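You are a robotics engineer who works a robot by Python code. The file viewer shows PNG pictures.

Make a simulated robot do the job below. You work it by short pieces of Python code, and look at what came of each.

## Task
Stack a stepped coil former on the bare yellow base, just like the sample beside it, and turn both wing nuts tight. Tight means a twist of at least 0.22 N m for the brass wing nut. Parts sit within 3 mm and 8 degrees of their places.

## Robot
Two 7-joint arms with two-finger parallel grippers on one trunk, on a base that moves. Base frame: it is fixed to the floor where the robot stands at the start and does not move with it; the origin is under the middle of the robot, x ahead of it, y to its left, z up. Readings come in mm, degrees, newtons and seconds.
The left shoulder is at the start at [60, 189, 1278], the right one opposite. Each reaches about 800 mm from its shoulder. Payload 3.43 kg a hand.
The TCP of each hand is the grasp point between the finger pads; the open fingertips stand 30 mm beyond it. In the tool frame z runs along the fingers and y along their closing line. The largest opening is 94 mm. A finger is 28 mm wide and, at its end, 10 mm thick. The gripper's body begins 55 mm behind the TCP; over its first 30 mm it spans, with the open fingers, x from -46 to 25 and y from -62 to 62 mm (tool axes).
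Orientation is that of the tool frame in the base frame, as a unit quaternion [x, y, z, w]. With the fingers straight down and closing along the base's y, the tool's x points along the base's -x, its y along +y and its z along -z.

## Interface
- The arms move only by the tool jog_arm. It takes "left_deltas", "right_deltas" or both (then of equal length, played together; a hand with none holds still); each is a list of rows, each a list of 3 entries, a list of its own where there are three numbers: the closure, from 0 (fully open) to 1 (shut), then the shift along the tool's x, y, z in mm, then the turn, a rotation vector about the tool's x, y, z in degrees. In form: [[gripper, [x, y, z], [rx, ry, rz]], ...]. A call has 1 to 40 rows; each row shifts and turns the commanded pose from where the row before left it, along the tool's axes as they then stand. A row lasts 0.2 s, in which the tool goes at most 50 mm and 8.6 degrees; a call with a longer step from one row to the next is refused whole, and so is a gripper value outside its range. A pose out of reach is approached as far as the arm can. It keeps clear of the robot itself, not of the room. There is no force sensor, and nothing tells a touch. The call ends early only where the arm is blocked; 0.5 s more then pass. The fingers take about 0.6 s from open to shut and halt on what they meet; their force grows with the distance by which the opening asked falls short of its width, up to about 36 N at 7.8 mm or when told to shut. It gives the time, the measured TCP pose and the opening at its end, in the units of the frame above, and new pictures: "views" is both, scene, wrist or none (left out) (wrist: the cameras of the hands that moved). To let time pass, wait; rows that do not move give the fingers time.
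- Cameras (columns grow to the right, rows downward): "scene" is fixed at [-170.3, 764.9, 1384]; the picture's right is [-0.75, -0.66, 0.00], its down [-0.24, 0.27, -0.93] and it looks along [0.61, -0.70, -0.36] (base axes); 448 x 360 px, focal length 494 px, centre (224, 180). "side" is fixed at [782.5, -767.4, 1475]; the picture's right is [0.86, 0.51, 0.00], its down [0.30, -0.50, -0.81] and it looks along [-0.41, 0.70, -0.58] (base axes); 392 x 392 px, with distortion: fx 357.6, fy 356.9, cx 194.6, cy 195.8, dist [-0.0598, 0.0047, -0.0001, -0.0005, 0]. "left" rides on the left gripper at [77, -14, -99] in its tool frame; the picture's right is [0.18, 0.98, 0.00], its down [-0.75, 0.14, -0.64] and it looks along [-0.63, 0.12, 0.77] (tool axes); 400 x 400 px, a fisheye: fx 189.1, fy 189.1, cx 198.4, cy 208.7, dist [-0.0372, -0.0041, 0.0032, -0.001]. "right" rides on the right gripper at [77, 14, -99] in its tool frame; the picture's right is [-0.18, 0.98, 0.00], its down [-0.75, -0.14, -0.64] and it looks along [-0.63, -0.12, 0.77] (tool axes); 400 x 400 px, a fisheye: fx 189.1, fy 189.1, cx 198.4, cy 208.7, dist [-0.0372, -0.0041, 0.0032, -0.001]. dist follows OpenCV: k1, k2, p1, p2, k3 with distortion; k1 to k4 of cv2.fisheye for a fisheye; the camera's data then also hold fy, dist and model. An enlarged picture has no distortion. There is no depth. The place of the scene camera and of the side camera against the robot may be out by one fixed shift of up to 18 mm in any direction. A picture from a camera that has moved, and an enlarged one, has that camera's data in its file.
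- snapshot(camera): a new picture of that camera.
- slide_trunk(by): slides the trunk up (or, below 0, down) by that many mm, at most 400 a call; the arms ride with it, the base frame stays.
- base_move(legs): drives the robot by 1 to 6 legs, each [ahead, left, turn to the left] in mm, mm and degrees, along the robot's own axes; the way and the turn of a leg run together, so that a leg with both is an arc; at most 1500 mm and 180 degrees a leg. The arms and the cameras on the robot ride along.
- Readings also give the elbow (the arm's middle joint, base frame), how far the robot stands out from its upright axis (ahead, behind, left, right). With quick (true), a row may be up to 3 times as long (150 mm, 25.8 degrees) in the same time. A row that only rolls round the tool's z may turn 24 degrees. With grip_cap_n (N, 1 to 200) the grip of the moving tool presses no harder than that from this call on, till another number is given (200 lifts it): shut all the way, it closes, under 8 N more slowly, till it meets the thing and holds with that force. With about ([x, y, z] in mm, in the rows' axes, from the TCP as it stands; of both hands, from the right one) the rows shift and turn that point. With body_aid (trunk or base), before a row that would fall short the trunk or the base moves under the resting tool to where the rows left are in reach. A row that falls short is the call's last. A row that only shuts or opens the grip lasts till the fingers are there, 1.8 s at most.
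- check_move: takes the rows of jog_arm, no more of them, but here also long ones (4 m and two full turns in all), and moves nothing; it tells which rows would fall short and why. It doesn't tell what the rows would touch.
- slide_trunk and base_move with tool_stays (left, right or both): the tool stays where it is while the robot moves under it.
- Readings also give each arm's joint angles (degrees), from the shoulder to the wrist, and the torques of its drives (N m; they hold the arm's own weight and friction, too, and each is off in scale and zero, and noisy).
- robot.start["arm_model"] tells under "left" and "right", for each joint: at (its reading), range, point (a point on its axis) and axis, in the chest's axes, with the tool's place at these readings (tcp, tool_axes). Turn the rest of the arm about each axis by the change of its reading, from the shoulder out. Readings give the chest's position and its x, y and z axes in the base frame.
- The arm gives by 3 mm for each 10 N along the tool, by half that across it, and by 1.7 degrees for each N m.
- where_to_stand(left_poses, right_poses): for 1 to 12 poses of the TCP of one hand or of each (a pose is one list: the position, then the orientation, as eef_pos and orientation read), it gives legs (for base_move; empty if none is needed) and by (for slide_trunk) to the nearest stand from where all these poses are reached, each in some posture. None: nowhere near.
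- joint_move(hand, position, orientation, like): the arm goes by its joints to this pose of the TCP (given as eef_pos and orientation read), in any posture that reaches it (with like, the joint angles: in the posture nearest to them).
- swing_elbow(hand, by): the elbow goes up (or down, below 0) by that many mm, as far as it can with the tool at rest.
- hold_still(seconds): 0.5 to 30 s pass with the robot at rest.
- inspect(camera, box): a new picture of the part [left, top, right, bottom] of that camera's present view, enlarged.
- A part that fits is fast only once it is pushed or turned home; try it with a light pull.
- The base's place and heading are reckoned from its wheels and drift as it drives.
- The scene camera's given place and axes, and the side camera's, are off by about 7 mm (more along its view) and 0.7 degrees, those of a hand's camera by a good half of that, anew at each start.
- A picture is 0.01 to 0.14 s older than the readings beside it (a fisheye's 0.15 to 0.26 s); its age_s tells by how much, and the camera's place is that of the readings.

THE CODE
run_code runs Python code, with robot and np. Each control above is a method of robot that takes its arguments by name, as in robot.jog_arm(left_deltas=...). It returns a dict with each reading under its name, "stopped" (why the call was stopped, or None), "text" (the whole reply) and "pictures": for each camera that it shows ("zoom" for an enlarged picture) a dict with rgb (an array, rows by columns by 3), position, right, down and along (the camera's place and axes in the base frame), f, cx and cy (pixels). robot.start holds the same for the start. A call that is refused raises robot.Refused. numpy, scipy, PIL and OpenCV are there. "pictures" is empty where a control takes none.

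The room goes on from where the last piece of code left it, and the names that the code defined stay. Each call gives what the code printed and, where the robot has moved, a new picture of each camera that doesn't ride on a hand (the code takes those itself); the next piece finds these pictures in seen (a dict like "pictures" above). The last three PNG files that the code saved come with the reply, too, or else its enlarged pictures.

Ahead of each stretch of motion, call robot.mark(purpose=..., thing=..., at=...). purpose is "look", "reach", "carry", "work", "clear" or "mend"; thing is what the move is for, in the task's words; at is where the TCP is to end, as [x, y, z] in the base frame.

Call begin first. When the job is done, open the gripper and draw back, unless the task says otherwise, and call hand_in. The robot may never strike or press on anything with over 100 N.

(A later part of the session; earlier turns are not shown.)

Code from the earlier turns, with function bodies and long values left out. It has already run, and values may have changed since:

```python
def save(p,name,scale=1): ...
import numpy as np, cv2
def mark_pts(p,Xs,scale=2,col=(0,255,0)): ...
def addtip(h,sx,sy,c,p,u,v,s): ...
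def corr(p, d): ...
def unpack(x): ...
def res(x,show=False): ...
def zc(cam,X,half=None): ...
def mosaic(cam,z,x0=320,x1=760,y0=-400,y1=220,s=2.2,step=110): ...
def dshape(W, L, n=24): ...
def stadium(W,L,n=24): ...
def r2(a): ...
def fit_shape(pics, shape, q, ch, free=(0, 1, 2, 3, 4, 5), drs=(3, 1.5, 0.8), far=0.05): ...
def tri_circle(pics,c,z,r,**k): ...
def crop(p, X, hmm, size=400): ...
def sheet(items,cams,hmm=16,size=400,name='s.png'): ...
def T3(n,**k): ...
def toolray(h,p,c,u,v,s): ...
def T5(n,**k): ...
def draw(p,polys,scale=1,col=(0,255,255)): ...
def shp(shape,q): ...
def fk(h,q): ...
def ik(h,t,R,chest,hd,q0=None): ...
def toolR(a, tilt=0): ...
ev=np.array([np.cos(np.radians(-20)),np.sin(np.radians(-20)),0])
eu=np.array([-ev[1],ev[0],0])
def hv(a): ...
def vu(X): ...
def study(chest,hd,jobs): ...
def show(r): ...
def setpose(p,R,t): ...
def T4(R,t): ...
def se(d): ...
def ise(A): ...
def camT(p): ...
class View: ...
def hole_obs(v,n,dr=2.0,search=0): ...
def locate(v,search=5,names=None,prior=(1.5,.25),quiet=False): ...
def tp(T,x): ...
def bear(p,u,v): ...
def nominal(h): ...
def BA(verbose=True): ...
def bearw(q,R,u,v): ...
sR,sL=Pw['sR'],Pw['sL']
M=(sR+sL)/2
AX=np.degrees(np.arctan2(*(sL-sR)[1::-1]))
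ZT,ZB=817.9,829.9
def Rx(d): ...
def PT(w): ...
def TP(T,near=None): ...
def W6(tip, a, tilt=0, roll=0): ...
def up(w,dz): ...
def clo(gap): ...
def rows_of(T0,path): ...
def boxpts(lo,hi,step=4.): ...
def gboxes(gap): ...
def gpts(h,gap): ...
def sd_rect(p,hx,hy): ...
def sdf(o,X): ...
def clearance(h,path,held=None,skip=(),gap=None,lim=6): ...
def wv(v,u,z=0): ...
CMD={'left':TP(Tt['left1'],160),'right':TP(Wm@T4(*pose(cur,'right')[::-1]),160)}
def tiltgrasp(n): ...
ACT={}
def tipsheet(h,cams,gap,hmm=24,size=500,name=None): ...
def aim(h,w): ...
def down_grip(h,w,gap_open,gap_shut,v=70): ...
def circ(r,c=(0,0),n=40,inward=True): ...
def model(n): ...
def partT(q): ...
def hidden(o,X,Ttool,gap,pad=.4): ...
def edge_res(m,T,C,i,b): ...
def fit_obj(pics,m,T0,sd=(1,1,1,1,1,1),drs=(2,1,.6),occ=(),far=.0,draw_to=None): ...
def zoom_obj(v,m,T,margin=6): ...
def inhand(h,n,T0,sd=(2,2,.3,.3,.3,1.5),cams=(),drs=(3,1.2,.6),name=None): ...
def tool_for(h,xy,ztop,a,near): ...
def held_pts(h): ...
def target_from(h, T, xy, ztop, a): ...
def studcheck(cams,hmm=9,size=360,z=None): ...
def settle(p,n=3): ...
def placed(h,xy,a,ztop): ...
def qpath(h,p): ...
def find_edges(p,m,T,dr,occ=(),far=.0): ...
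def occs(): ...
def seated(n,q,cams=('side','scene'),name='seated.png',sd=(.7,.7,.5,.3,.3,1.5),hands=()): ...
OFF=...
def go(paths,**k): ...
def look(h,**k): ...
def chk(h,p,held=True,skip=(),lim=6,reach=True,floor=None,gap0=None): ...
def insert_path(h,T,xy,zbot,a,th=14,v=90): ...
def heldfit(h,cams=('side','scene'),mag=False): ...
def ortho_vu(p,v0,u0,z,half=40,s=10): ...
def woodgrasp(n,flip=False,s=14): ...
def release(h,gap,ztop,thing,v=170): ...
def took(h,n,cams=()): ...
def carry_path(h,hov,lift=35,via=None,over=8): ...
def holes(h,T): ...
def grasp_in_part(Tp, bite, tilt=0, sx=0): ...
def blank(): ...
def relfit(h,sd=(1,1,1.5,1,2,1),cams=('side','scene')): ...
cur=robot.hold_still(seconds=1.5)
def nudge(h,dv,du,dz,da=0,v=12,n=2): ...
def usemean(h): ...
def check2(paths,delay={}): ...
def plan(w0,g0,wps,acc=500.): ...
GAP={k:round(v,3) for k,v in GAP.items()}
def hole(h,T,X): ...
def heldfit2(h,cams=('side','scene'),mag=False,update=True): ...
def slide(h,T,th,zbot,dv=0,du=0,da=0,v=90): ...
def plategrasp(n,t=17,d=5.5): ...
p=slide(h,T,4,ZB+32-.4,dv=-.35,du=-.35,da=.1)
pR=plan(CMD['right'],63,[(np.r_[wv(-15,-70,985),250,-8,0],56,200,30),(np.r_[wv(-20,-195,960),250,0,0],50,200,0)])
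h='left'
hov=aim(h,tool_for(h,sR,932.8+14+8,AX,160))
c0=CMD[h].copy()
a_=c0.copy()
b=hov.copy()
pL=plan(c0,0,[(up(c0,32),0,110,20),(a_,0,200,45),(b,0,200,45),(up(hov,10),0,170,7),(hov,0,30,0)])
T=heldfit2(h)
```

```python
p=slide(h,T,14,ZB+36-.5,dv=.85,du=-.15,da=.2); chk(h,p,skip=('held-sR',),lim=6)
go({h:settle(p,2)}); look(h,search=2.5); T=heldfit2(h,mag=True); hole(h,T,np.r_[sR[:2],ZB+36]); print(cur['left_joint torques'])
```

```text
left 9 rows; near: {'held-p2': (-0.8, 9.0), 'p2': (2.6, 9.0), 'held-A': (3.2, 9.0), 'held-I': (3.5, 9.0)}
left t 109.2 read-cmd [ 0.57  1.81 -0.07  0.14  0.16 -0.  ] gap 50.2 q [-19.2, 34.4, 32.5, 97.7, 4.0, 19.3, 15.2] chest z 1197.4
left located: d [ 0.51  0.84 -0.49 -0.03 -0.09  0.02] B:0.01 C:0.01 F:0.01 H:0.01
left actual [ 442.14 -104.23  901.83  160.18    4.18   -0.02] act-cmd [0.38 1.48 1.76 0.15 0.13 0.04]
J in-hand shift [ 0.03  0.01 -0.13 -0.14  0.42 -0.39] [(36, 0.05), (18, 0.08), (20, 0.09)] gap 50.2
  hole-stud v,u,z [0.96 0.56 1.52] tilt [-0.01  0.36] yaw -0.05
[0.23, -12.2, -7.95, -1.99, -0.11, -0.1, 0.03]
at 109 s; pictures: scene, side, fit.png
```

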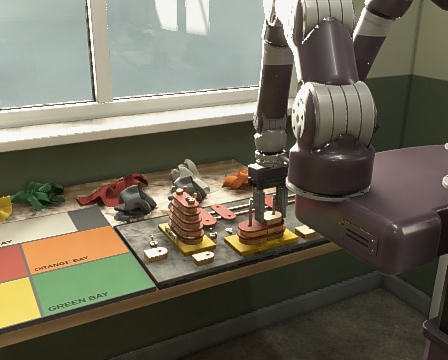

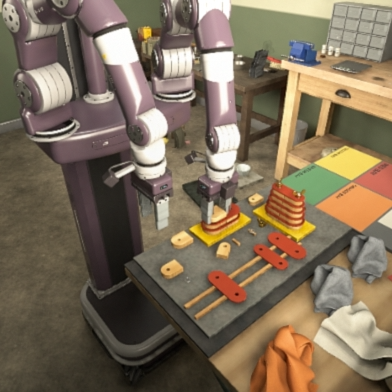

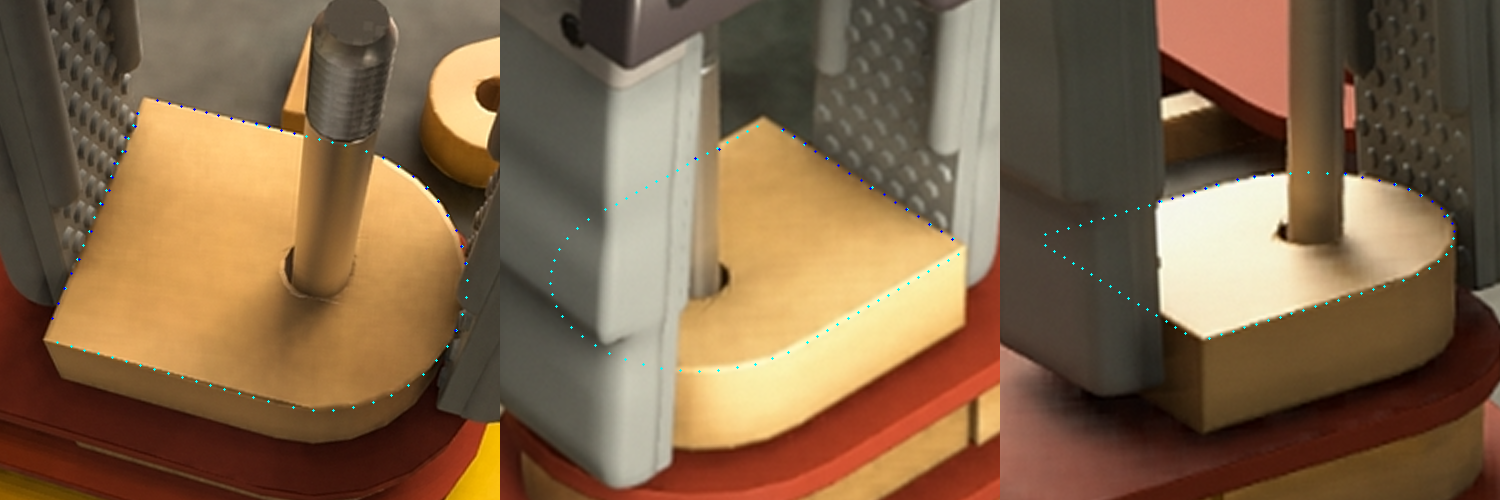

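```python
nudge(h,-.45,-.6,-1.4,n=0)
placed('left',sR,AX,ZB+50); release('left',61,980,'40 mm wood half')
TJ=seated('J',[*sR[:2],ZB+50,AX])
gp3=plategrasp('p3'); gp3[:3]-=1.2*eu; print(clearance('left',[np.r_[gp3,55]],lim=15))
OFF['left']=np.array([-.4,1.5,0,0,0,.1]); ACT['left']=CMD['left']+OFF['left']
pre=aim('left',up(gp3,20)); b=up(pre,70); b[:3]+=-20*ev-18*eu
a_=CMD['left']+(b-CMD['left'])*.3; a_[2]=984
pL=plan(CMD['left'],GAP['left'],[(a_,58,200,30),(b,55,200,40),(up(pre,10),55,150,8),(pre,55,35,0)]); chk('left',pL,held=False,lim=15,reach=False,floor=6); print(qpath('left',pL))
gB=woodgrasp('B'); gB[2]-=1; OFF['right']=np.array([-.8,0,0,0,0,0]); ACT['right']=CMD['right']+OFF['right']; pre=aim('right',up(gB,24))
pR=plan(CMD['right'],GAP['right'],[(up(pre,25),50,170,20),(pre,50,50,0)]); chk('right',pR,held=False,lim=15,reach=False,floor=6); print(clearance('right',[np.r_[gB,50]],lim=15))
dl={'right':len(pL)-len(pR)}; check2({'left':pL,'right':pR},dl)
```

```text
left t 109.9 read-cmd [ 0.8   1.72  0.13  0.14  0.16 -0.  ] gap 50.2 q [-19.4, 34.6, 32.6, 97.7, 4.0, 19.0, 15.4] chest z 1197.4
left 6 rows; near: {'p2': (3.6, 0.0)}
left t 111.7 read-cmd [-0.9   1.51  1.7   0.14  0.05 -0.02] gap 61.1 q [-19.6, 22.8, 28.2, 103.9, 2.8, 29.0, 16.9] chest z 1197.4
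J seated: off (part axes) [-0.1  -0.13 -0.12  0.05 -0.07  0.42] sd [0.11 0.13 0.05 0.23 0.18 0.29] [(33, 0.04), (30, 0.05)]
{'tray': (2.5, 0.0), 'sbase': (2.0, 0.0), 'snb': (14.6, 0.0), 'railA': (3.0, 0.0), 'railB': (1.5, 0.0), 's0': (13.7, 0.0), 's1': (14.0, 0.0), 's3': (11.0, 0.0), 's4': (14.0, 0.0), 'p3': (2.3, 0.0), 'p5': (6.7, 0.0)}
left 11 rows; near: {'snb': (14.6, 10.0), 's4': (14.0, 11.0), 'sbase': (10.7, 11.0), 'p3': (10.7, 11.0), 'p5': (12.5, 11.0)}
[[-19  31  15 111   2  26  17   0]
 [-14  32  15 108  -2  22  16   0]
 [ -9  37  16 102  -7  14  16   0]
 [ -5  43  18  95 -11   8  16   0]
 [ -3  51  18  88  -9   6  12   0]
 [ -3  54  18  86 -10   5  13   0]]
right 7 rows; near: {'B': (13.9, 7.0)}
{'tray': (3.0, 0.0), 'B': (5.0, 0.0)}
at 112 s; pictures: scene, side, seated.png
```

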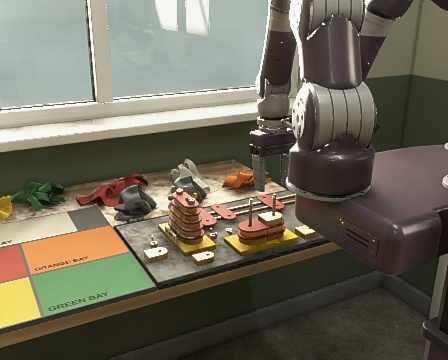

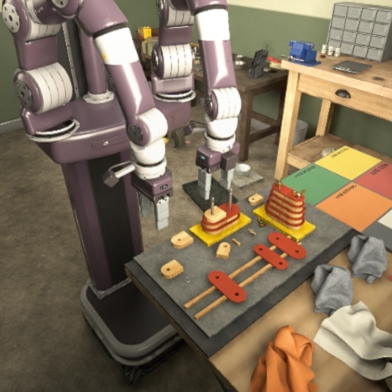

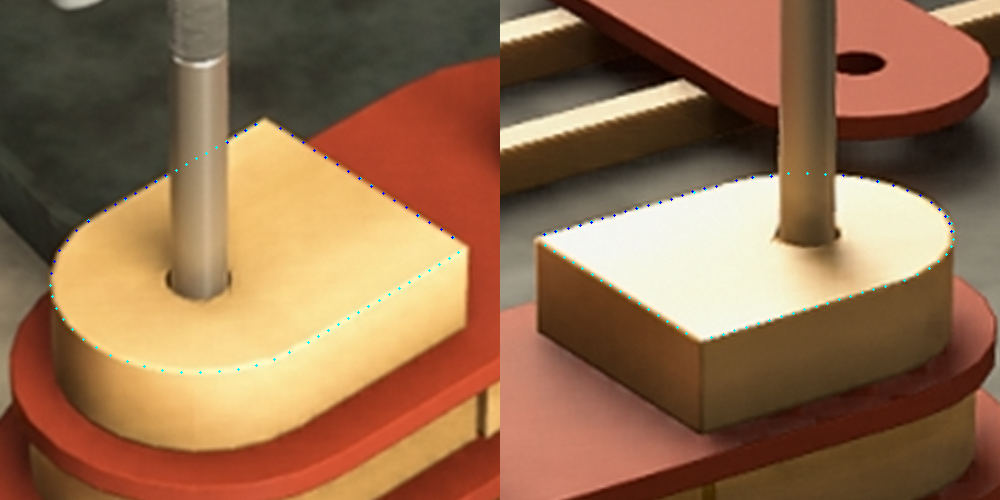

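```python
gH=woodgrasp('H',flip=True); gH[2]-=1; print(gH,clearance('left',[np.r_[gH,44]],lim=15))
pre=aim('left',up(gH,24)); b=pre.copy(); b[2]=965; b[:3]+=-10*ev; b[3]+=8
pL=plan(CMD['left'],GAP['left'],[(np.r_[wv(-15,110,988),125,0,0],52,200,60),(b,44,200,35),(up(pre,10),44,150,8),(pre,44,40,0)]); chk('left',pL,held=False,lim=20,reach=False,floor=8)
dl={'right':6}; check2({'left':pL,'right':pR},dl)
robot.mark(purpose='reach',thing='second 40 mm wood half',at=list(np.round(gB[:3])))
go({'left':settle(pL),'right':pR},delay=dl)
look('right'); print(ACT['right']-gB); look('left'); print(ACT['left']-gH); blank()
```

```text
[574.05 143.08 850.9   69.75   0.     0.  ] {'tray': (3.0, 0.0), 'n1': (3.3, 0.0), 'H': (5.0, 0.0)}
left 17 rows; near: {'sL': (18.1, 1.25), 'sR': (18.1, 1.75), 'sna': (17.7, 8.0), 'n1': (8.6, 17.0), 'H': (13.9, 17.0)}
left t 116.5 read-cmd [-0.16 -1.77 -0.8  -0.15  0.09  0.03] gap 44.9 q [23.4, 42.9, 30.5, 87.0, -0.2, 19.4, -113.9] chest z 1195.2
right t 116.5 read-cmd [ 0.39  0.63 -0.8   0.02  0.32  0.06] gap 50.8 q [-30.3, 26.8, 53.5, 83.5, -0.9, 16.2, -58.6] chest z 1195.2
right located: d [-1.22  0.62 -0.47 -0.03  0.13  0.15] B:0.02 C:0.03 p5b:0.05 p4a:0.02 p4b:0.08
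right actual [ 390.47 -179.4   874.81  250.03    0.24   -0.12] act-cmd [ 1.04  0.24 -0.09  0.03  0.24 -0.12]
[ 1.84  0.24 23.91  0.03  0.24 -0.12]
left located: d [-0.73 -1.2  -0.15  0.08 -0.05 -0.01] H:0.00
left actual [573.68 140.4  874.21  69.62   0.11  -0.02] act-cmd [-0.77 -1.18 -0.69 -0.13  0.11  0.08]
[-0.37 -2.68 23.31 -0.13  0.11 -0.02]
at 117 s; pictures: scene, side, _.png
```

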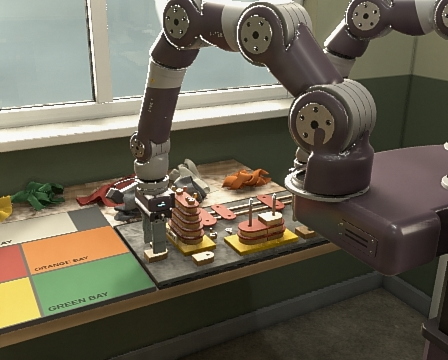

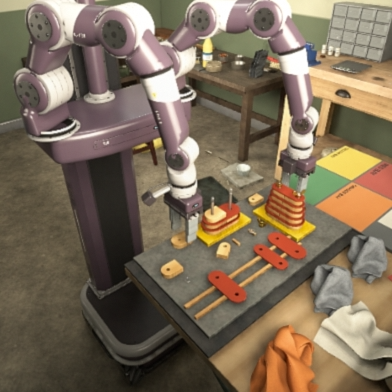

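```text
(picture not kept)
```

```python
h='right'; OFF[h][2]=.6; OFF[h][3:]=[0,.2,-.1]; ACT[h]=CMD[h]+OFF[h]
gB_=gB.copy(); gB_[3:]=ACT[h][3:]
p=down_grip(h,gB_,50,0,v=50); chk(h,p[:-1],held=False,lim=6,reach=False,floor=2)
go({h:settle(p,1)}); took(h,'B',cams=('side',))
OFF[h]=np.array([-.2,.3,-.3,0,.1,0]); ACT[h]=CMD[h]+OFF[h]
hov=aim(h,tool_for(h,sL+.3*eu,932.8+14+8,AX+180,70)); print(hov)
c0=CMD[h].copy(); a_=c0.copy(); a_[:3]+=-8*ev+10*eu; a_[2]=hov[2]+14; a_[3]-=45
p=plan(c0,0,[(up(c0,35),0,120,25),(a_,0,200,35),(up(hov,10),0,200,7),(hov,0,30,0)]); chk(h,p,lim=14); print(qpath(h,p))
```

```text
right 4 rows; near: {'B': (4.9, 1.75), 'tray': (2.9, 4.0)}
right t 118.3 read-cmd [-0.06 -0.33  0.3   0.02  0.32  0.06] gap 39.0 q [-30.1, 30.8, 54.5, 81.1, -1.0, 13.6, -58.7] chest z 1195.2
right located: d [-0.46  0.59 -0.12  0.01  0.09  0.08] C:0.03 p5b:0.01 p4a:0.06 p4b:0.02
right actual [ 387.36 -180.63  850.77  250.05    0.27   -0.12] act-cmd [-0.22 -0.75  0.47  0.05  0.27 -0.12]
B at [ 383.16 -192.98  831.86   -0.04    0.04   70.15] shift [-0.41  0.57 -0.02 -0.01  0.05  0.16] [(67, 0.05), (54, 0.07)]
  in tool [12.96 -0.3  18.97] gap 39.0
[453.3  -61.01 974.02  69.79   0.12  -0.13]
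right 28 rows; near: {'tray': (2.1, 0.0), 'held-tray': (-0.9, 0.0), 'held-sL': (8.0, 28.0)}
[[-30  43  29 101   1   8 -60   0]
 [-30  37  28 104   0  11 -55   0]
 [-31  32  25 108   0  15 -40   0]
 [-31  27  22 111   0  20 -23   0]
 [-32  26  19 113   0  23 -10   0]
 [-34  27  17 112   0  24   5   0]
 [-35  30  15 110   0  25  22   0]
 [-37  32  13 109   0  26  40   0]
 [-38  34  11 107   0  28  57   0]
 [-40  36  10 104   0  29  75   0]
 [-41  38   9 102   0  31  92   0]
 [-42  40   8  99   0  33 109   0]
 [-43  42   7  96   0  35 126   0]
 [-44  43   7  94   0  35 134   0]]
at 118 s; pictures: scene, side, fit_right.png
```

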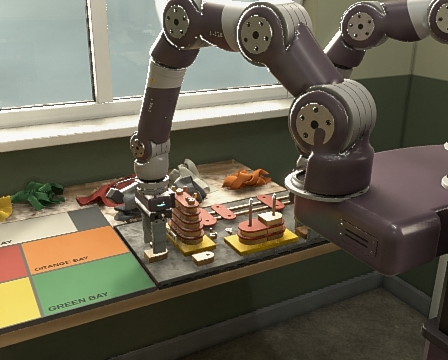

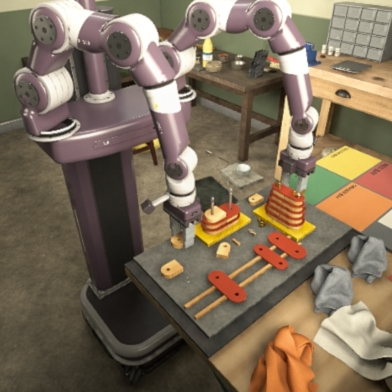

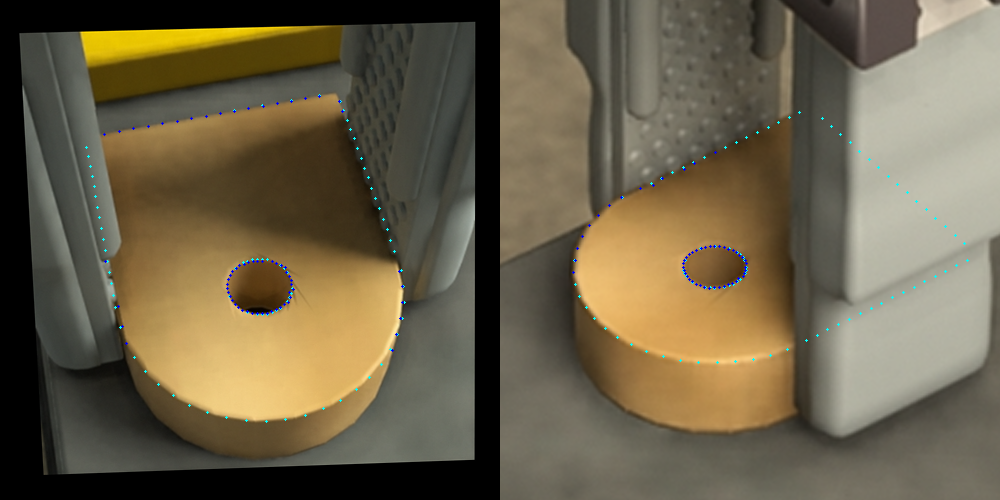

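```python
robot.mark(purpose='carry',thing='second 40 mm wood half',at=list(np.round(hov[:3])))
go({h:settle(p)}); look(h); T=heldfit2(h); hole(h,T,sL)
```

```text
right t 125.0 read-cmd [ 0.86  0.65 -0.42 -0.35 -0.12  0.13] gap 39.0 q [-44.1, 29.6, 37.0, 73.7, -0.1, 39.5, 135.1] chest z 1195.1
right located: d [-2.72  0.25  0.21 -0.04  0.26 -0.04] E:0.08 F:0.02 p3a:0.03 p3b:0.03 p5a:0.03 p5b:0.03 p4a:0.02 p4b:0.01
right actual [452.46 -60.08 973.41  69.59  -0.12  -0.21] act-cmd [-0.84  0.92 -0.61 -0.21 -0.24 -0.07]
B in-hand shift [ 0.07  0.39  0.3   0.06  0.28 -0.1 ] [(57, 0.09), (8, 0.12), (48, 0.13)] gap 39.0
  hole-stud v,u,z [-0.32  0.47  7.95] tilt [-0.14  0.07] yaw -0.3
at 125 s; pictures: scene, side, fit.png
```

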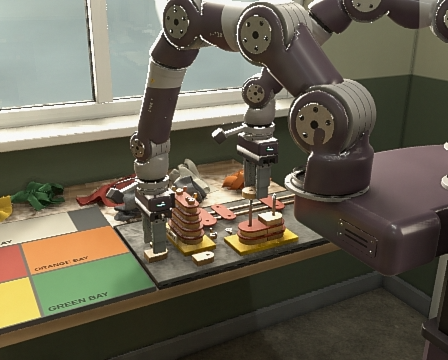

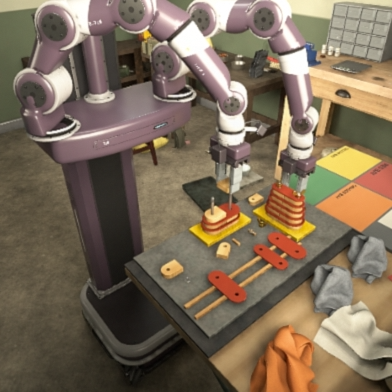

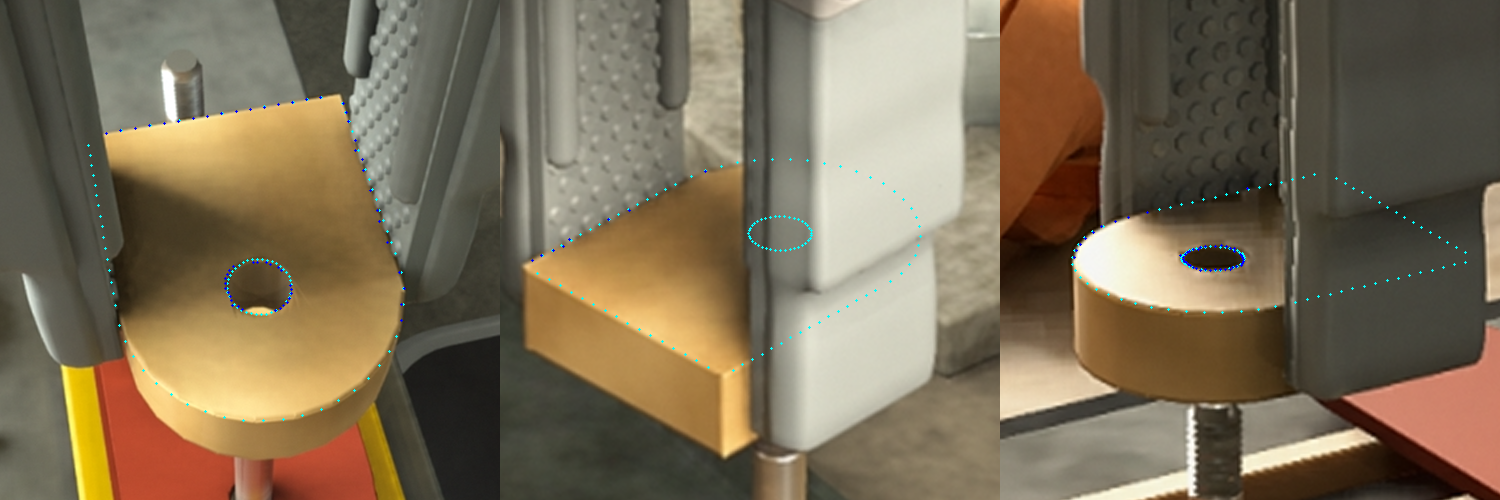

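```python
p=slide(h,T,14,ZB+36-.6,dv=.15,du=.1,da=.5); chk(h,p,skip=('held-sL',),lim=6)
go({h:settle(p,2)}); look(h,search=2.5); T=heldfit2(h,mag=True); hole(h,T,np.r_[sL[:2],ZB+36]); print(cur['right_joint torques'])
```

```text
right 9 rows; near: {'held-J': (1.3, 8.75), 'held-p2': (-1.0, 9.0), 'p2': (2.0, 9.0), 'held-I': (3.0, 9.0), 'held-A': (3.5, 9.0), 'I': (6.0, 9.0)}
right t 127.3 read-cmd [-0.02  0.9  -1.11 -0.44 -0.06  0.23] gap 39.0 q [-43.9, 39.9, 39.2, 68.7, 0.1, 32.1, 134.2] chest z 1195.8
right located: d [-0.78  0.57 -0.06 -0.21  0.19  0.11] E:0.07 F:0.02 p3a:0.05 p3b:0.04 p5a:0.04 p5b:0.02 p4b:0.01
right actual [453.41 -60.57 898.71  69.99  -0.13  -0.09] act-cmd [-0.06  0.39  0.1  -0.3  -0.25  0.05]
B in-hand shift [ 0.18  0.25  0.08  0.04  0.17 -0.09] [(36, 0.05), (18, 0.11), (9, 0.05)] gap 39.0
  hole-stud v,u,z [ 0.44  0.19 -0.11] tilt [0.01 0.19] yaw 0.11
[0.92, -13.83, -8.06, -3.1, -0.05, 0.06, 0.04]
at 127 s; pictures: scene, side, fit.png
```

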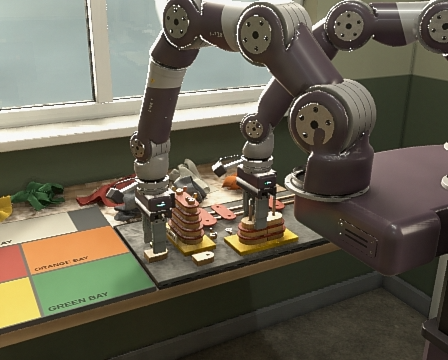

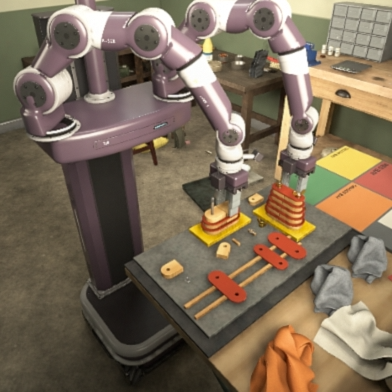

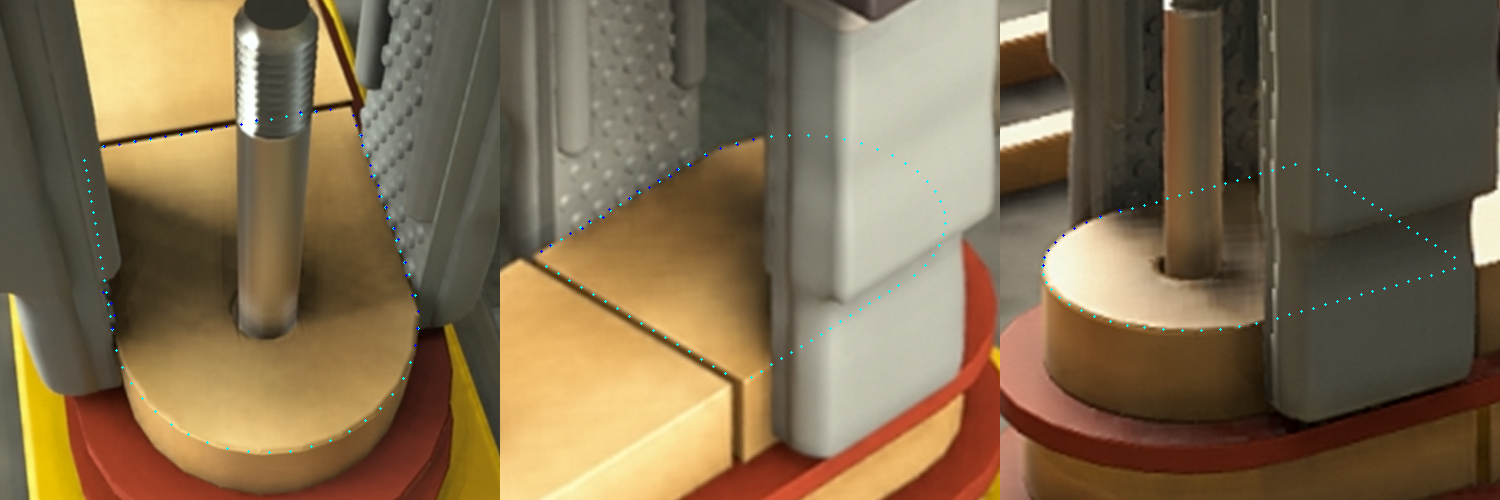

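```python
placed('right',sL,AX+180,ZB+50); release('right',50,978,'second 40 mm wood half')
OFF[h]=np.array([-.3,.3,0,-.1,0,.1]); ACT[h]=CMD[h]+OFF[h]
pre=aim(h,up(gp3,17)); b=up(pre,80); b[:3]+=-18*ev-20*eu; b[3]-=8
a_=CMD[h]+(b-CMD[h])*.35; a_[2]=984
p=plan(CMD[h],GAP[h],[(a_,52,200,30),(b,55,200,40),(up(pre,12),55,150,9),(pre,55,30,0)]); chk(h,p,held=False,lim=18,floor=5); print(qpath(h,p))
print(robot.check_move(right_deltas=rows_of(PT(CMD[h]),np.vstack([p,np.r_[aim(h,gp3),55]])))['text'])
```

```text
right 6 rows; near: {'p2': (2.7, 0.0)}
right t 129.1 read-cmd [-0.31  0.2  -1.3  -0.44 -0.38 -0.24] gap 49.8 q [-44.1, 29.1, 36.5, 74.3, -0.6, 39.8, 135.0] chest z 1195.7
right 18 rows; near: {'sL': (17.3, 2.75), 'snb': (14.6, 17.0), 's4': (14.0, 18.0), 'sbase': (7.8, 18.0), 'p3': (7.8, 18.0), 'p5': (10.1, 18.0), 's2': (16.9, 18.0), 'railA': (12.4, 18.0), 's1': (16.5, 18.0), 'railB': (17.6, 18.0), 's3': (17.7, 18.0)}
[[-43  44   7  93   0  36 132   0]
 [-43  48   5  87  -4  41 121   0]
 [-43  51   4  81  -7  45 111   0]
 [-43  54   3  77 -10  47 103   0]
 [-42  58   3  71 -15  47  90   0]
 [-41  61   4  67 -18  44  77   0]
 [-40  64   5  62 -20  40  65   0]
 [-40  74   4  52 -18  39  55   0]
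 [-40  79   3  46 -17  39  52   0]]
every row is in reach
at 129 s; pictures: scene, side
```

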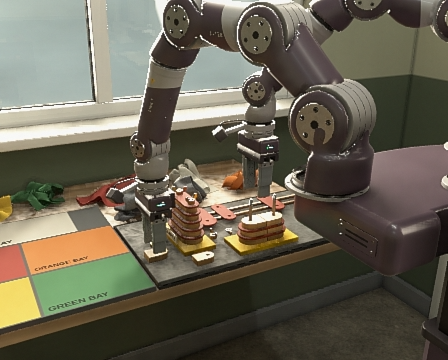

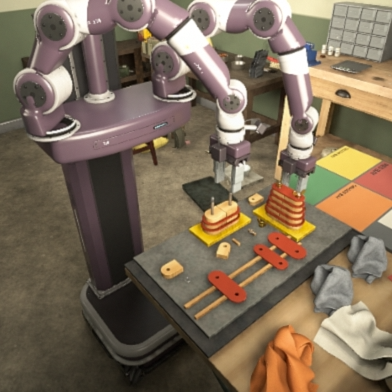

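```python
robot.mark(purpose='reach',thing='48 mm red plate',at=list(np.round(gp3[:3])))
go({h:settle(p)}); v=look(h); print(ACT[h]-gp3,vu(ACT[h])-vu(gp3))
save(v.raw,'right.png',2)
o=ortho_vu(v.zoom(wv(170,95,830),50),170,95,ZB,35,10)
for k in range(0,700,50): cv2.line(o,(k,0),(k,15),(0,255,255),1); cv2.putText(o,'%d'%(130-k/10),(k+2,28),0,.4,(0,255,255),1)
save(o,'s1.png')
```

```text
right t 133.6 read-cmd [ 0.19  0.94 -3.08 -0.14  0.06  0.11] gap 54.7 q [-40.2, 76.2, 14.4, 35.3, -16.4, 42.1, 51.6] chest z 1196.7
right located: d [ 0.19  1.15 -0.54 -0.02  0.11  0.14] E:0.09 p3a:0.03 p3b:0.00 p5a:0.08 p4a:0.04 p4b:0.02
right actual [627.23 -67.24 869.88 159.99 -17.01  -0.08] act-cmd [ 0.63  0.89 -0.3  -0.11 -0.01  0.02]
[ 0.93  0.59 16.7  -0.01 -0.01 -0.08] [0.67 0.87]
at 134 s; pictures: scene, side, right.png, s1.png
```

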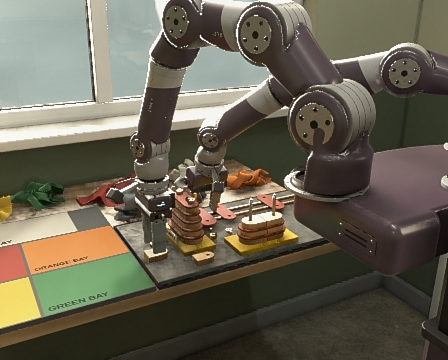

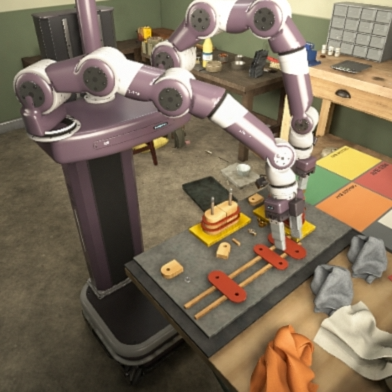

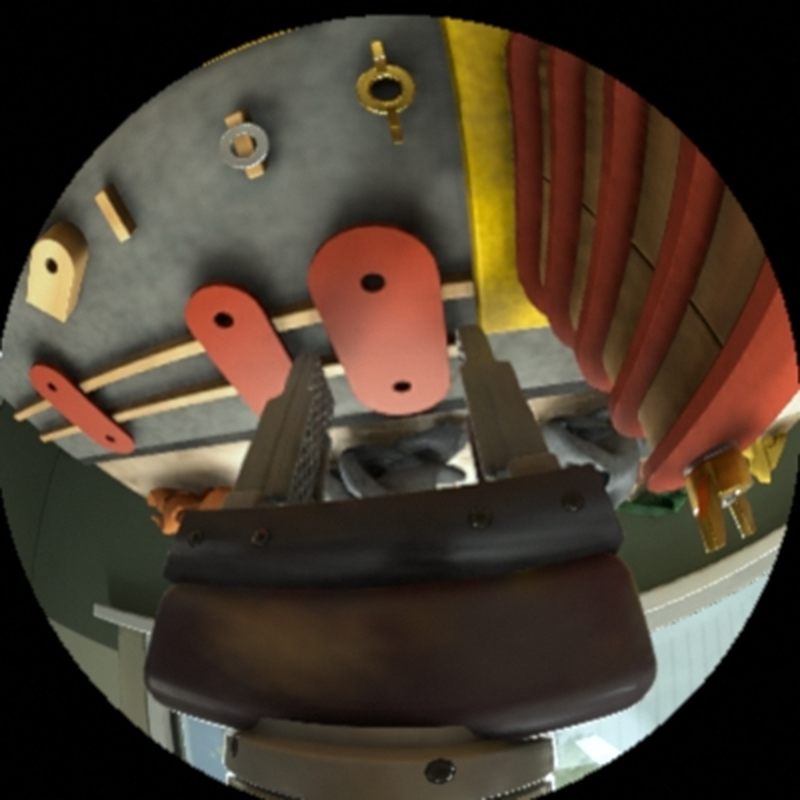

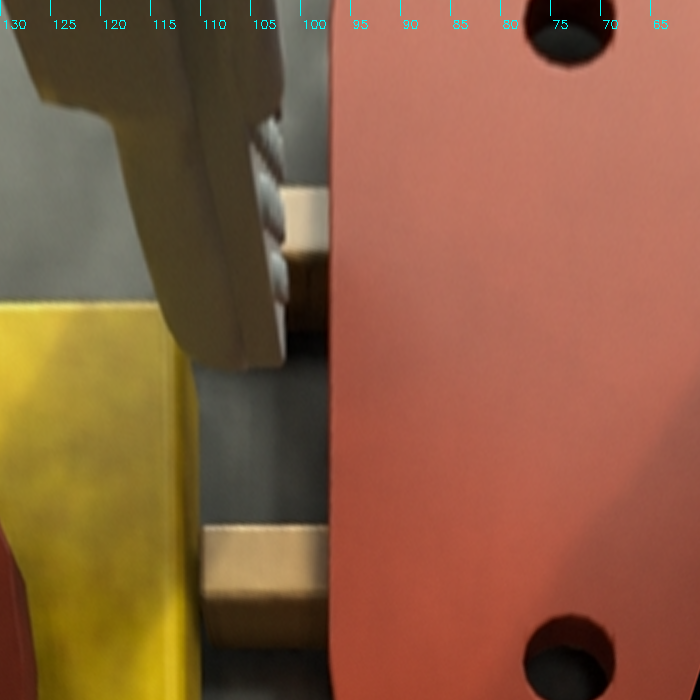

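```python
nudge(h,-.7,-.65,-17.6,v=25,n=2); look(h,search=2); print(ACT[h]-gp3,vu(ACT[h])-vu(gp3),cur['right_joint torques'])
assert abs(ACT[h][2]-gp3[2])<2
go({h:settle(np.array([np.r_[CMD[h],0]]),1)}); took(h,'p3',cams=('side',))
```

```text
right t 134.8 read-cmd [-0.03  0.01 -0.28 -0.14  0.06  0.11] gap 54.7 q [-40.1, 79.2, 13.8, 33.6, -16.7, 41.4, 51.8] chest z 1196.8
right located: d [ 0.05  0.2  -0.66 -0.04  0.16  0.15] E:0.08 p3a:0.04 p3b:0.03 p5a:0.01 p4a:0.05 p4b:0.02
right actual [625.97 -68.58 852.8  159.99 -17.04  -0.14] act-cmd [ 0.26 -0.08  0.21 -0.11 -0.04 -0.04]
[-0.32 -0.75 -0.39 -0.01 -0.04 -0.14] [-0.05 -0.81] [0.4, -18.18, -10.01, -5.1, -0.14, -0.16, 0.1]
right t 136.3 read-cmd [-0.23 -0.29 -0.18 -0.12  0.04  0.23] gap 46.7 q [-40.1, 79.0, 13.9, 33.8, -16.7, 41.4, 51.9] chest z 1196.8
right located: d [ 0.29  0.61 -0.42  0.02  0.17  0.1 ] E:0.04 p5a:0.02 p4a:0.05 p4b:0.03
right actual [626.18 -68.9  853.03 160.05 -16.97  -0.04] act-cmd [ 0.46 -0.39  0.45 -0.05  0.03  0.06]
p3 at [631.75 -71.14 829.96  -0.01   0.06 -20.21] shift [ 0.93 -2.45  0.02 -0.02  0.06 -0.21] [(138, 0.08), (74, 0.12)]
  in tool [ 1.   -0.23 23.82] gap 46.7
at 136 s; pictures: scene, side, fit_right.png
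```

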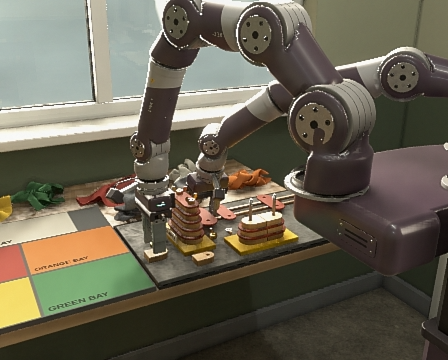

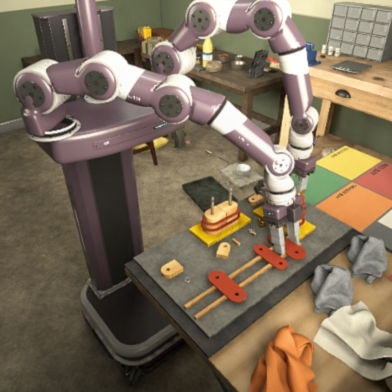

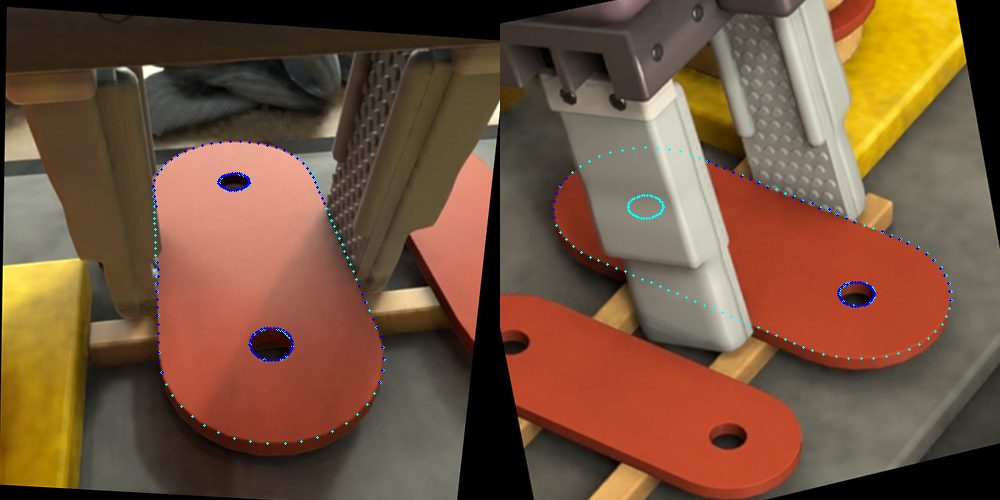

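```python
OFF[h]=np.array([-1.2,.4,-.3,-.12,.05,.1]); ACT[h]=CMD[h]+OFF[h]
hov=aim(h,tool_for(h,M,932.8+4+7,AX,250)); print(hov)
c0=CMD[h].copy(); a_=up(c0,40); via=np.r_[wv(105,20,hov[2]+12),190,-17,0]
p=plan(c0,0,[(a_,0,110,25),(via,0,200,45),(up(hov,10),0,170,7),(hov,0,30,0)]); c=chk(h,p,lim=14)
assert all(d>4 or i<1.5 for d,i in c.values())
robot.mark(purpose='carry',thing='48 mm red plate',at=list(np.round(hov[:3])))
go({h:settle(p)}); look(h); T=heldfit2(h); holes(h,T)
```

```text
[445.21 -84.71 967.16 250.27 -17.08  -0.16]
right 18 rows; near: {'tray': (1.6, 0.0), 'sbase': (6.6, 0.0), 'railA': (1.3, 0.0), 'railB': (1.0, 0.0), 's3': (11.8, 0.0), 'p5': (9.6, 0.5), 'held-tray': (7.2, 0.0), 'held-railA': (-0.7, 0.0), 'held-railB': (-0.7, 0.0), 'held-sR': (7.0, 18.0), 'held-sL': (7.0, 18.0)}
right t 140.6 read-cmd [-0.37  0.42 -0.46  0.02  0.02  0.05] gap 46.7 q [-34.6, 17.9, 50.3, 79.5, 33.4, 26.1, -84.8] chest z 1195.6
right located: d [-0.1  -0.1  -0.15 -0.   -0.03  0.04] E:0.00 p5a:0.01 p5b:0.01
right actual [444.27 -85.71 967.09 250.31 -17.14  -0.09] act-cmd [-0.95 -0.99 -0.07  0.05 -0.06  0.07]
p3 in-hand shift [-0.48 -0.06  0.18  0.01  0.09  0.26] [(124, 0.11), (54, 0.06), (64, 0.06)] gap 46.7
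  hole-stud v,u,z [ 0.99 -1.66  7.46]
  hole-stud v,u,z [ 0.5  -1.66  7.48]
at 141 s; pictures: scene, side, fit.png
```

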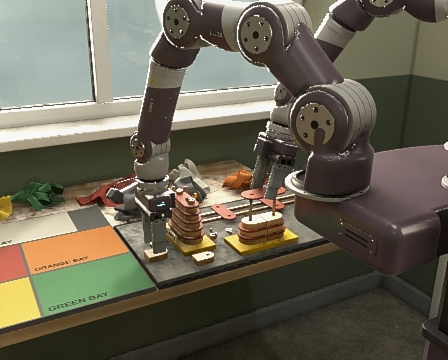

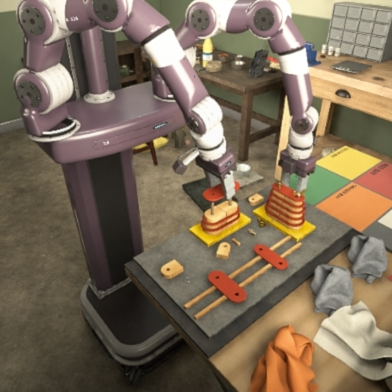

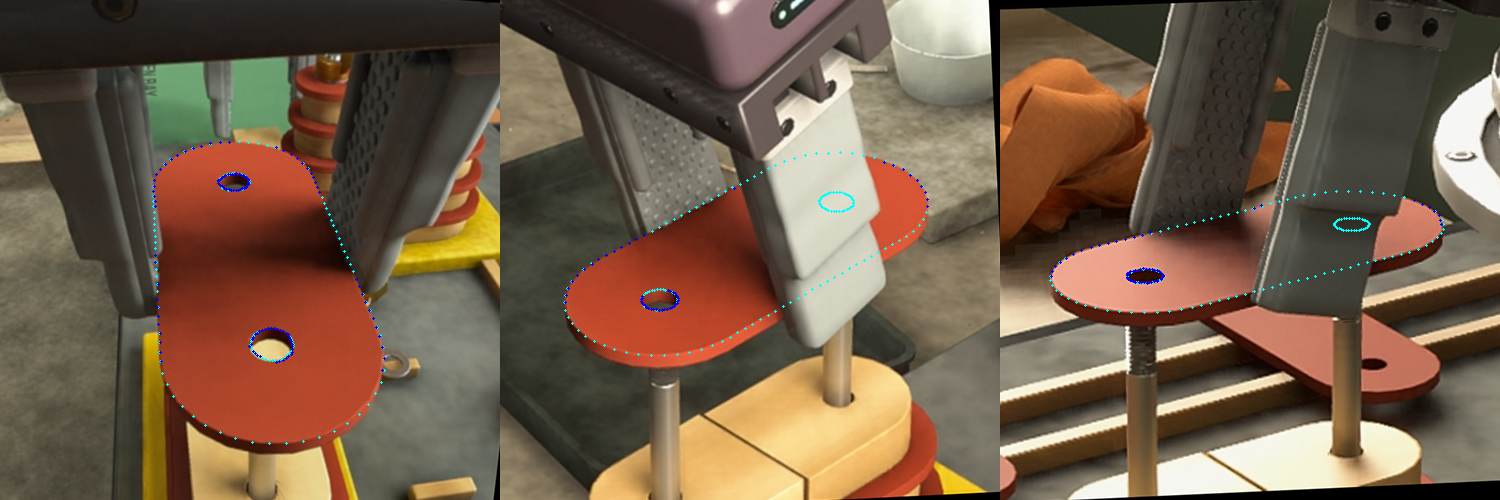

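```python
nudge(h,-.42,.75,-5.9,da=-.2,v=14,n=3); look(h,search=2); T=heldfit2(h); holes(h,T)
```

```text
right t 141.9 read-cmd [-0.02 -2.73 -0.56 -0.2   0.08  0.08] gap 46.7 q [-34.6, 18.7, 50.7, 78.9, 33.9, 25.5, -84.9] chest z 1195.5
right located: d [ 0.28  0.28  0.38 -0.04  0.03  0.11] E:0.00 p5a:0.01 p5b:0.01
right actual [444.87 -86.25 961.05 249.78 -17.12  -0.15] act-cmd [-0.21 -2.39 -0.21 -0.28 -0.04  0.01]
p3 in-hand shift [-0.43 -0.03  0.17 -0.    0.17  0.11] [(130, 0.09), (59, 0.13), (58, 0.08)] gap 46.7
  hole-stud v,u,z [ 1.36 -1.93  1.46]
  hole-stud v,u,z [ 1.61 -1.93  1.37]
at 142 s; pictures: scene, side, fit.png
```

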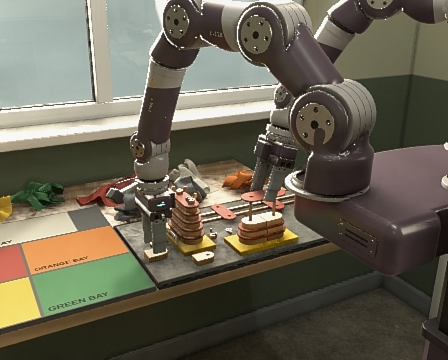

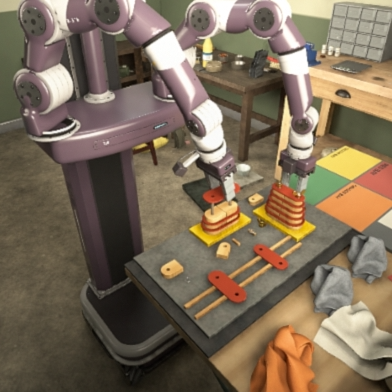

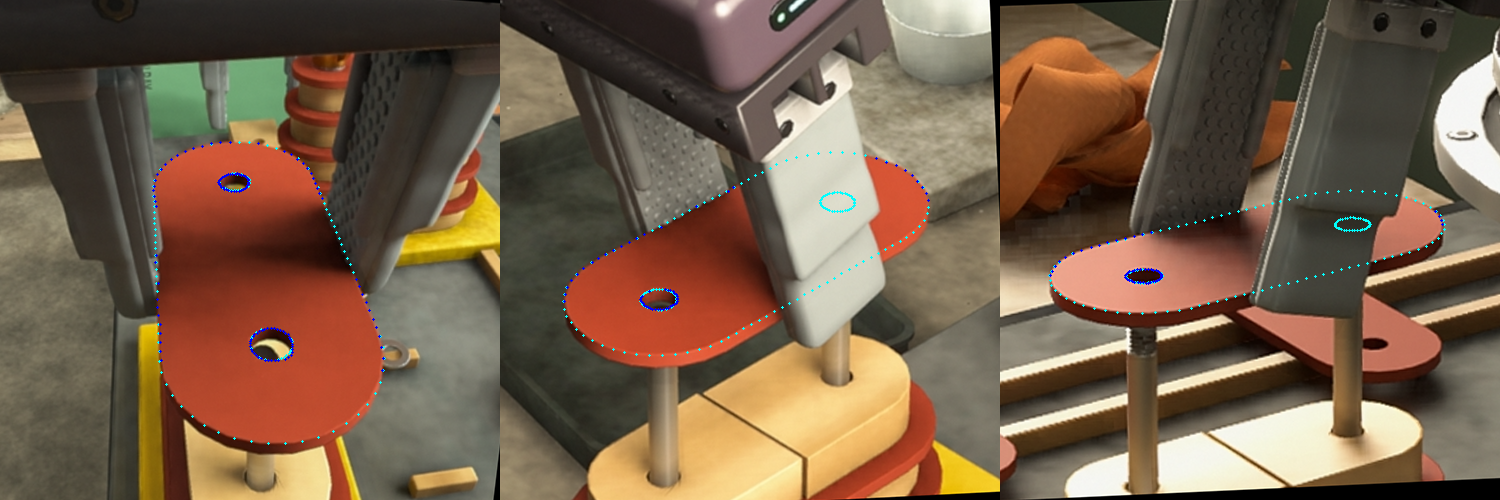

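```python
nudge(h,-.45,.55,0,v=10,n=3); look(h,search=2.5); T=heldfit2(h); holes(h,T)
```

```text
right t 142.8 read-cmd [-1.09 -1.9  -0.16 -0.2   0.08  0.08] gap 46.7 q [-34.7, 18.6, 50.8, 79.0, 34.0, 25.4, -84.9] chest z 1195.5
right located: d [-0.21  0.17 -0.08 -0.04 -0.03  0.1 ] E:0.01 p5a:0.02 p5b:0.02
right actual [443.88 -85.29 961.22 249.8  -17.06  -0.1 ] act-cmd [-0.96 -2.09 -0.04 -0.26  0.03  0.05]
p3 in-hand shift [-0.54 -0.04  0.24  0.08  0.14  0.15] [(129, 0.08), (55, 0.08), (60, 0.07)] gap 46.7
  hole-stud v,u,z [ 0.15 -1.5   1.71]
  hole-stud v,u,z [ 0.35 -1.5   1.58]
at 143 s; pictures: scene, side, fit.png
```

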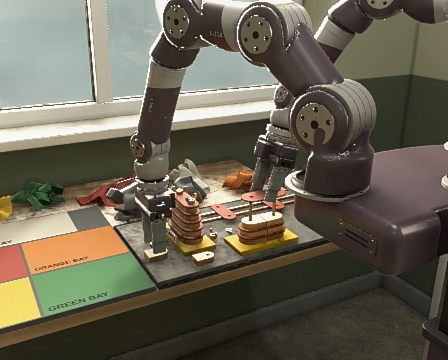

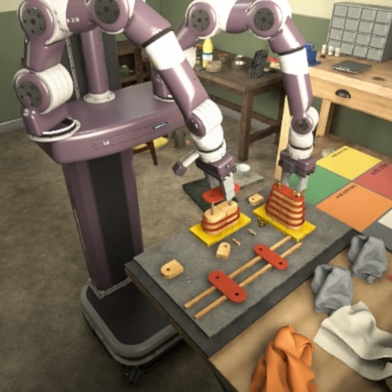

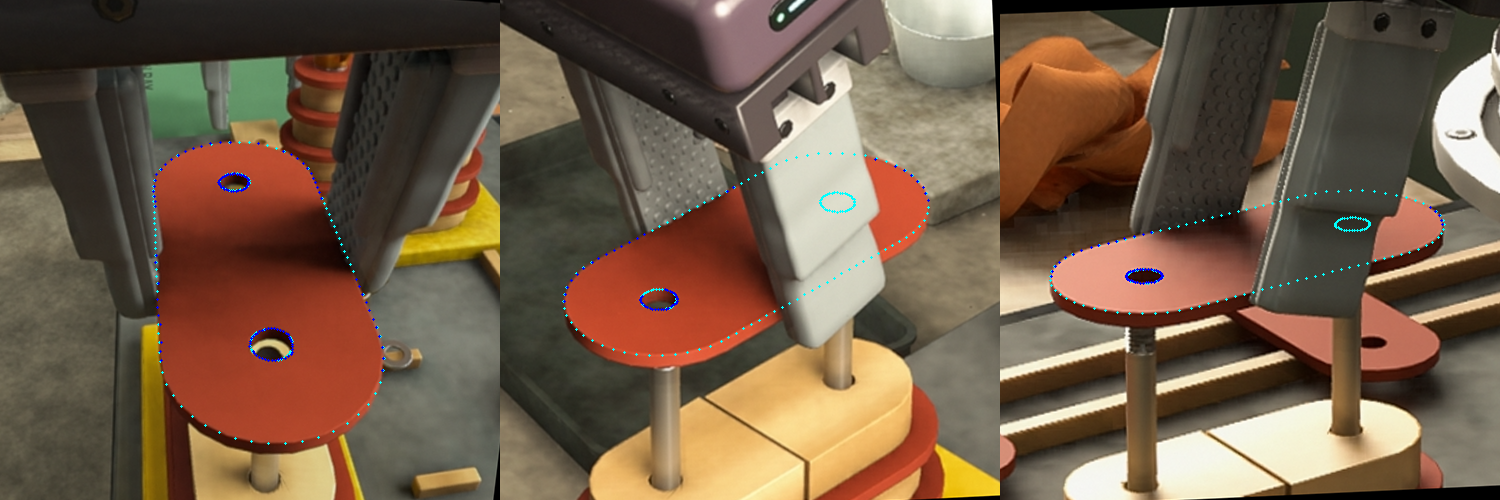

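```python
nudge(h,-.4,.8,-1.0,v=10,n=3); look(h,search=2.5); T=heldfit2(h); holes(h,T)
```

```text
right t 143.9 read-cmd [ 1.41 -1.18 -1.46 -0.2   0.08  0.08] gap 46.7 q [-35.0, 18.9, 50.7, 78.8, 34.0, 25.3, -84.6] chest z 1195.5
right located: d [ 1.35  0.25 -0.3  -0.05  0.02  0.12] E:0.01 p5a:0.02 p5b:0.01
right actual [444.25 -83.4  960.14 249.79 -17.14  -0.16] act-cmd [-0.49 -1.09 -0.12 -0.28 -0.05  0.  ]
p3 in-hand shift [-0.5  -0.07  0.25 -0.02  0.2   0.09] [(131, 0.1), (64, 0.09), (59, 0.09)] gap 46.7
  hole-stud v,u,z [-0.17  0.47  0.64]
  hole-stud v,u,z [0.1  0.47 0.53]
at 144 s; pictures: scene, side, fit.png
```

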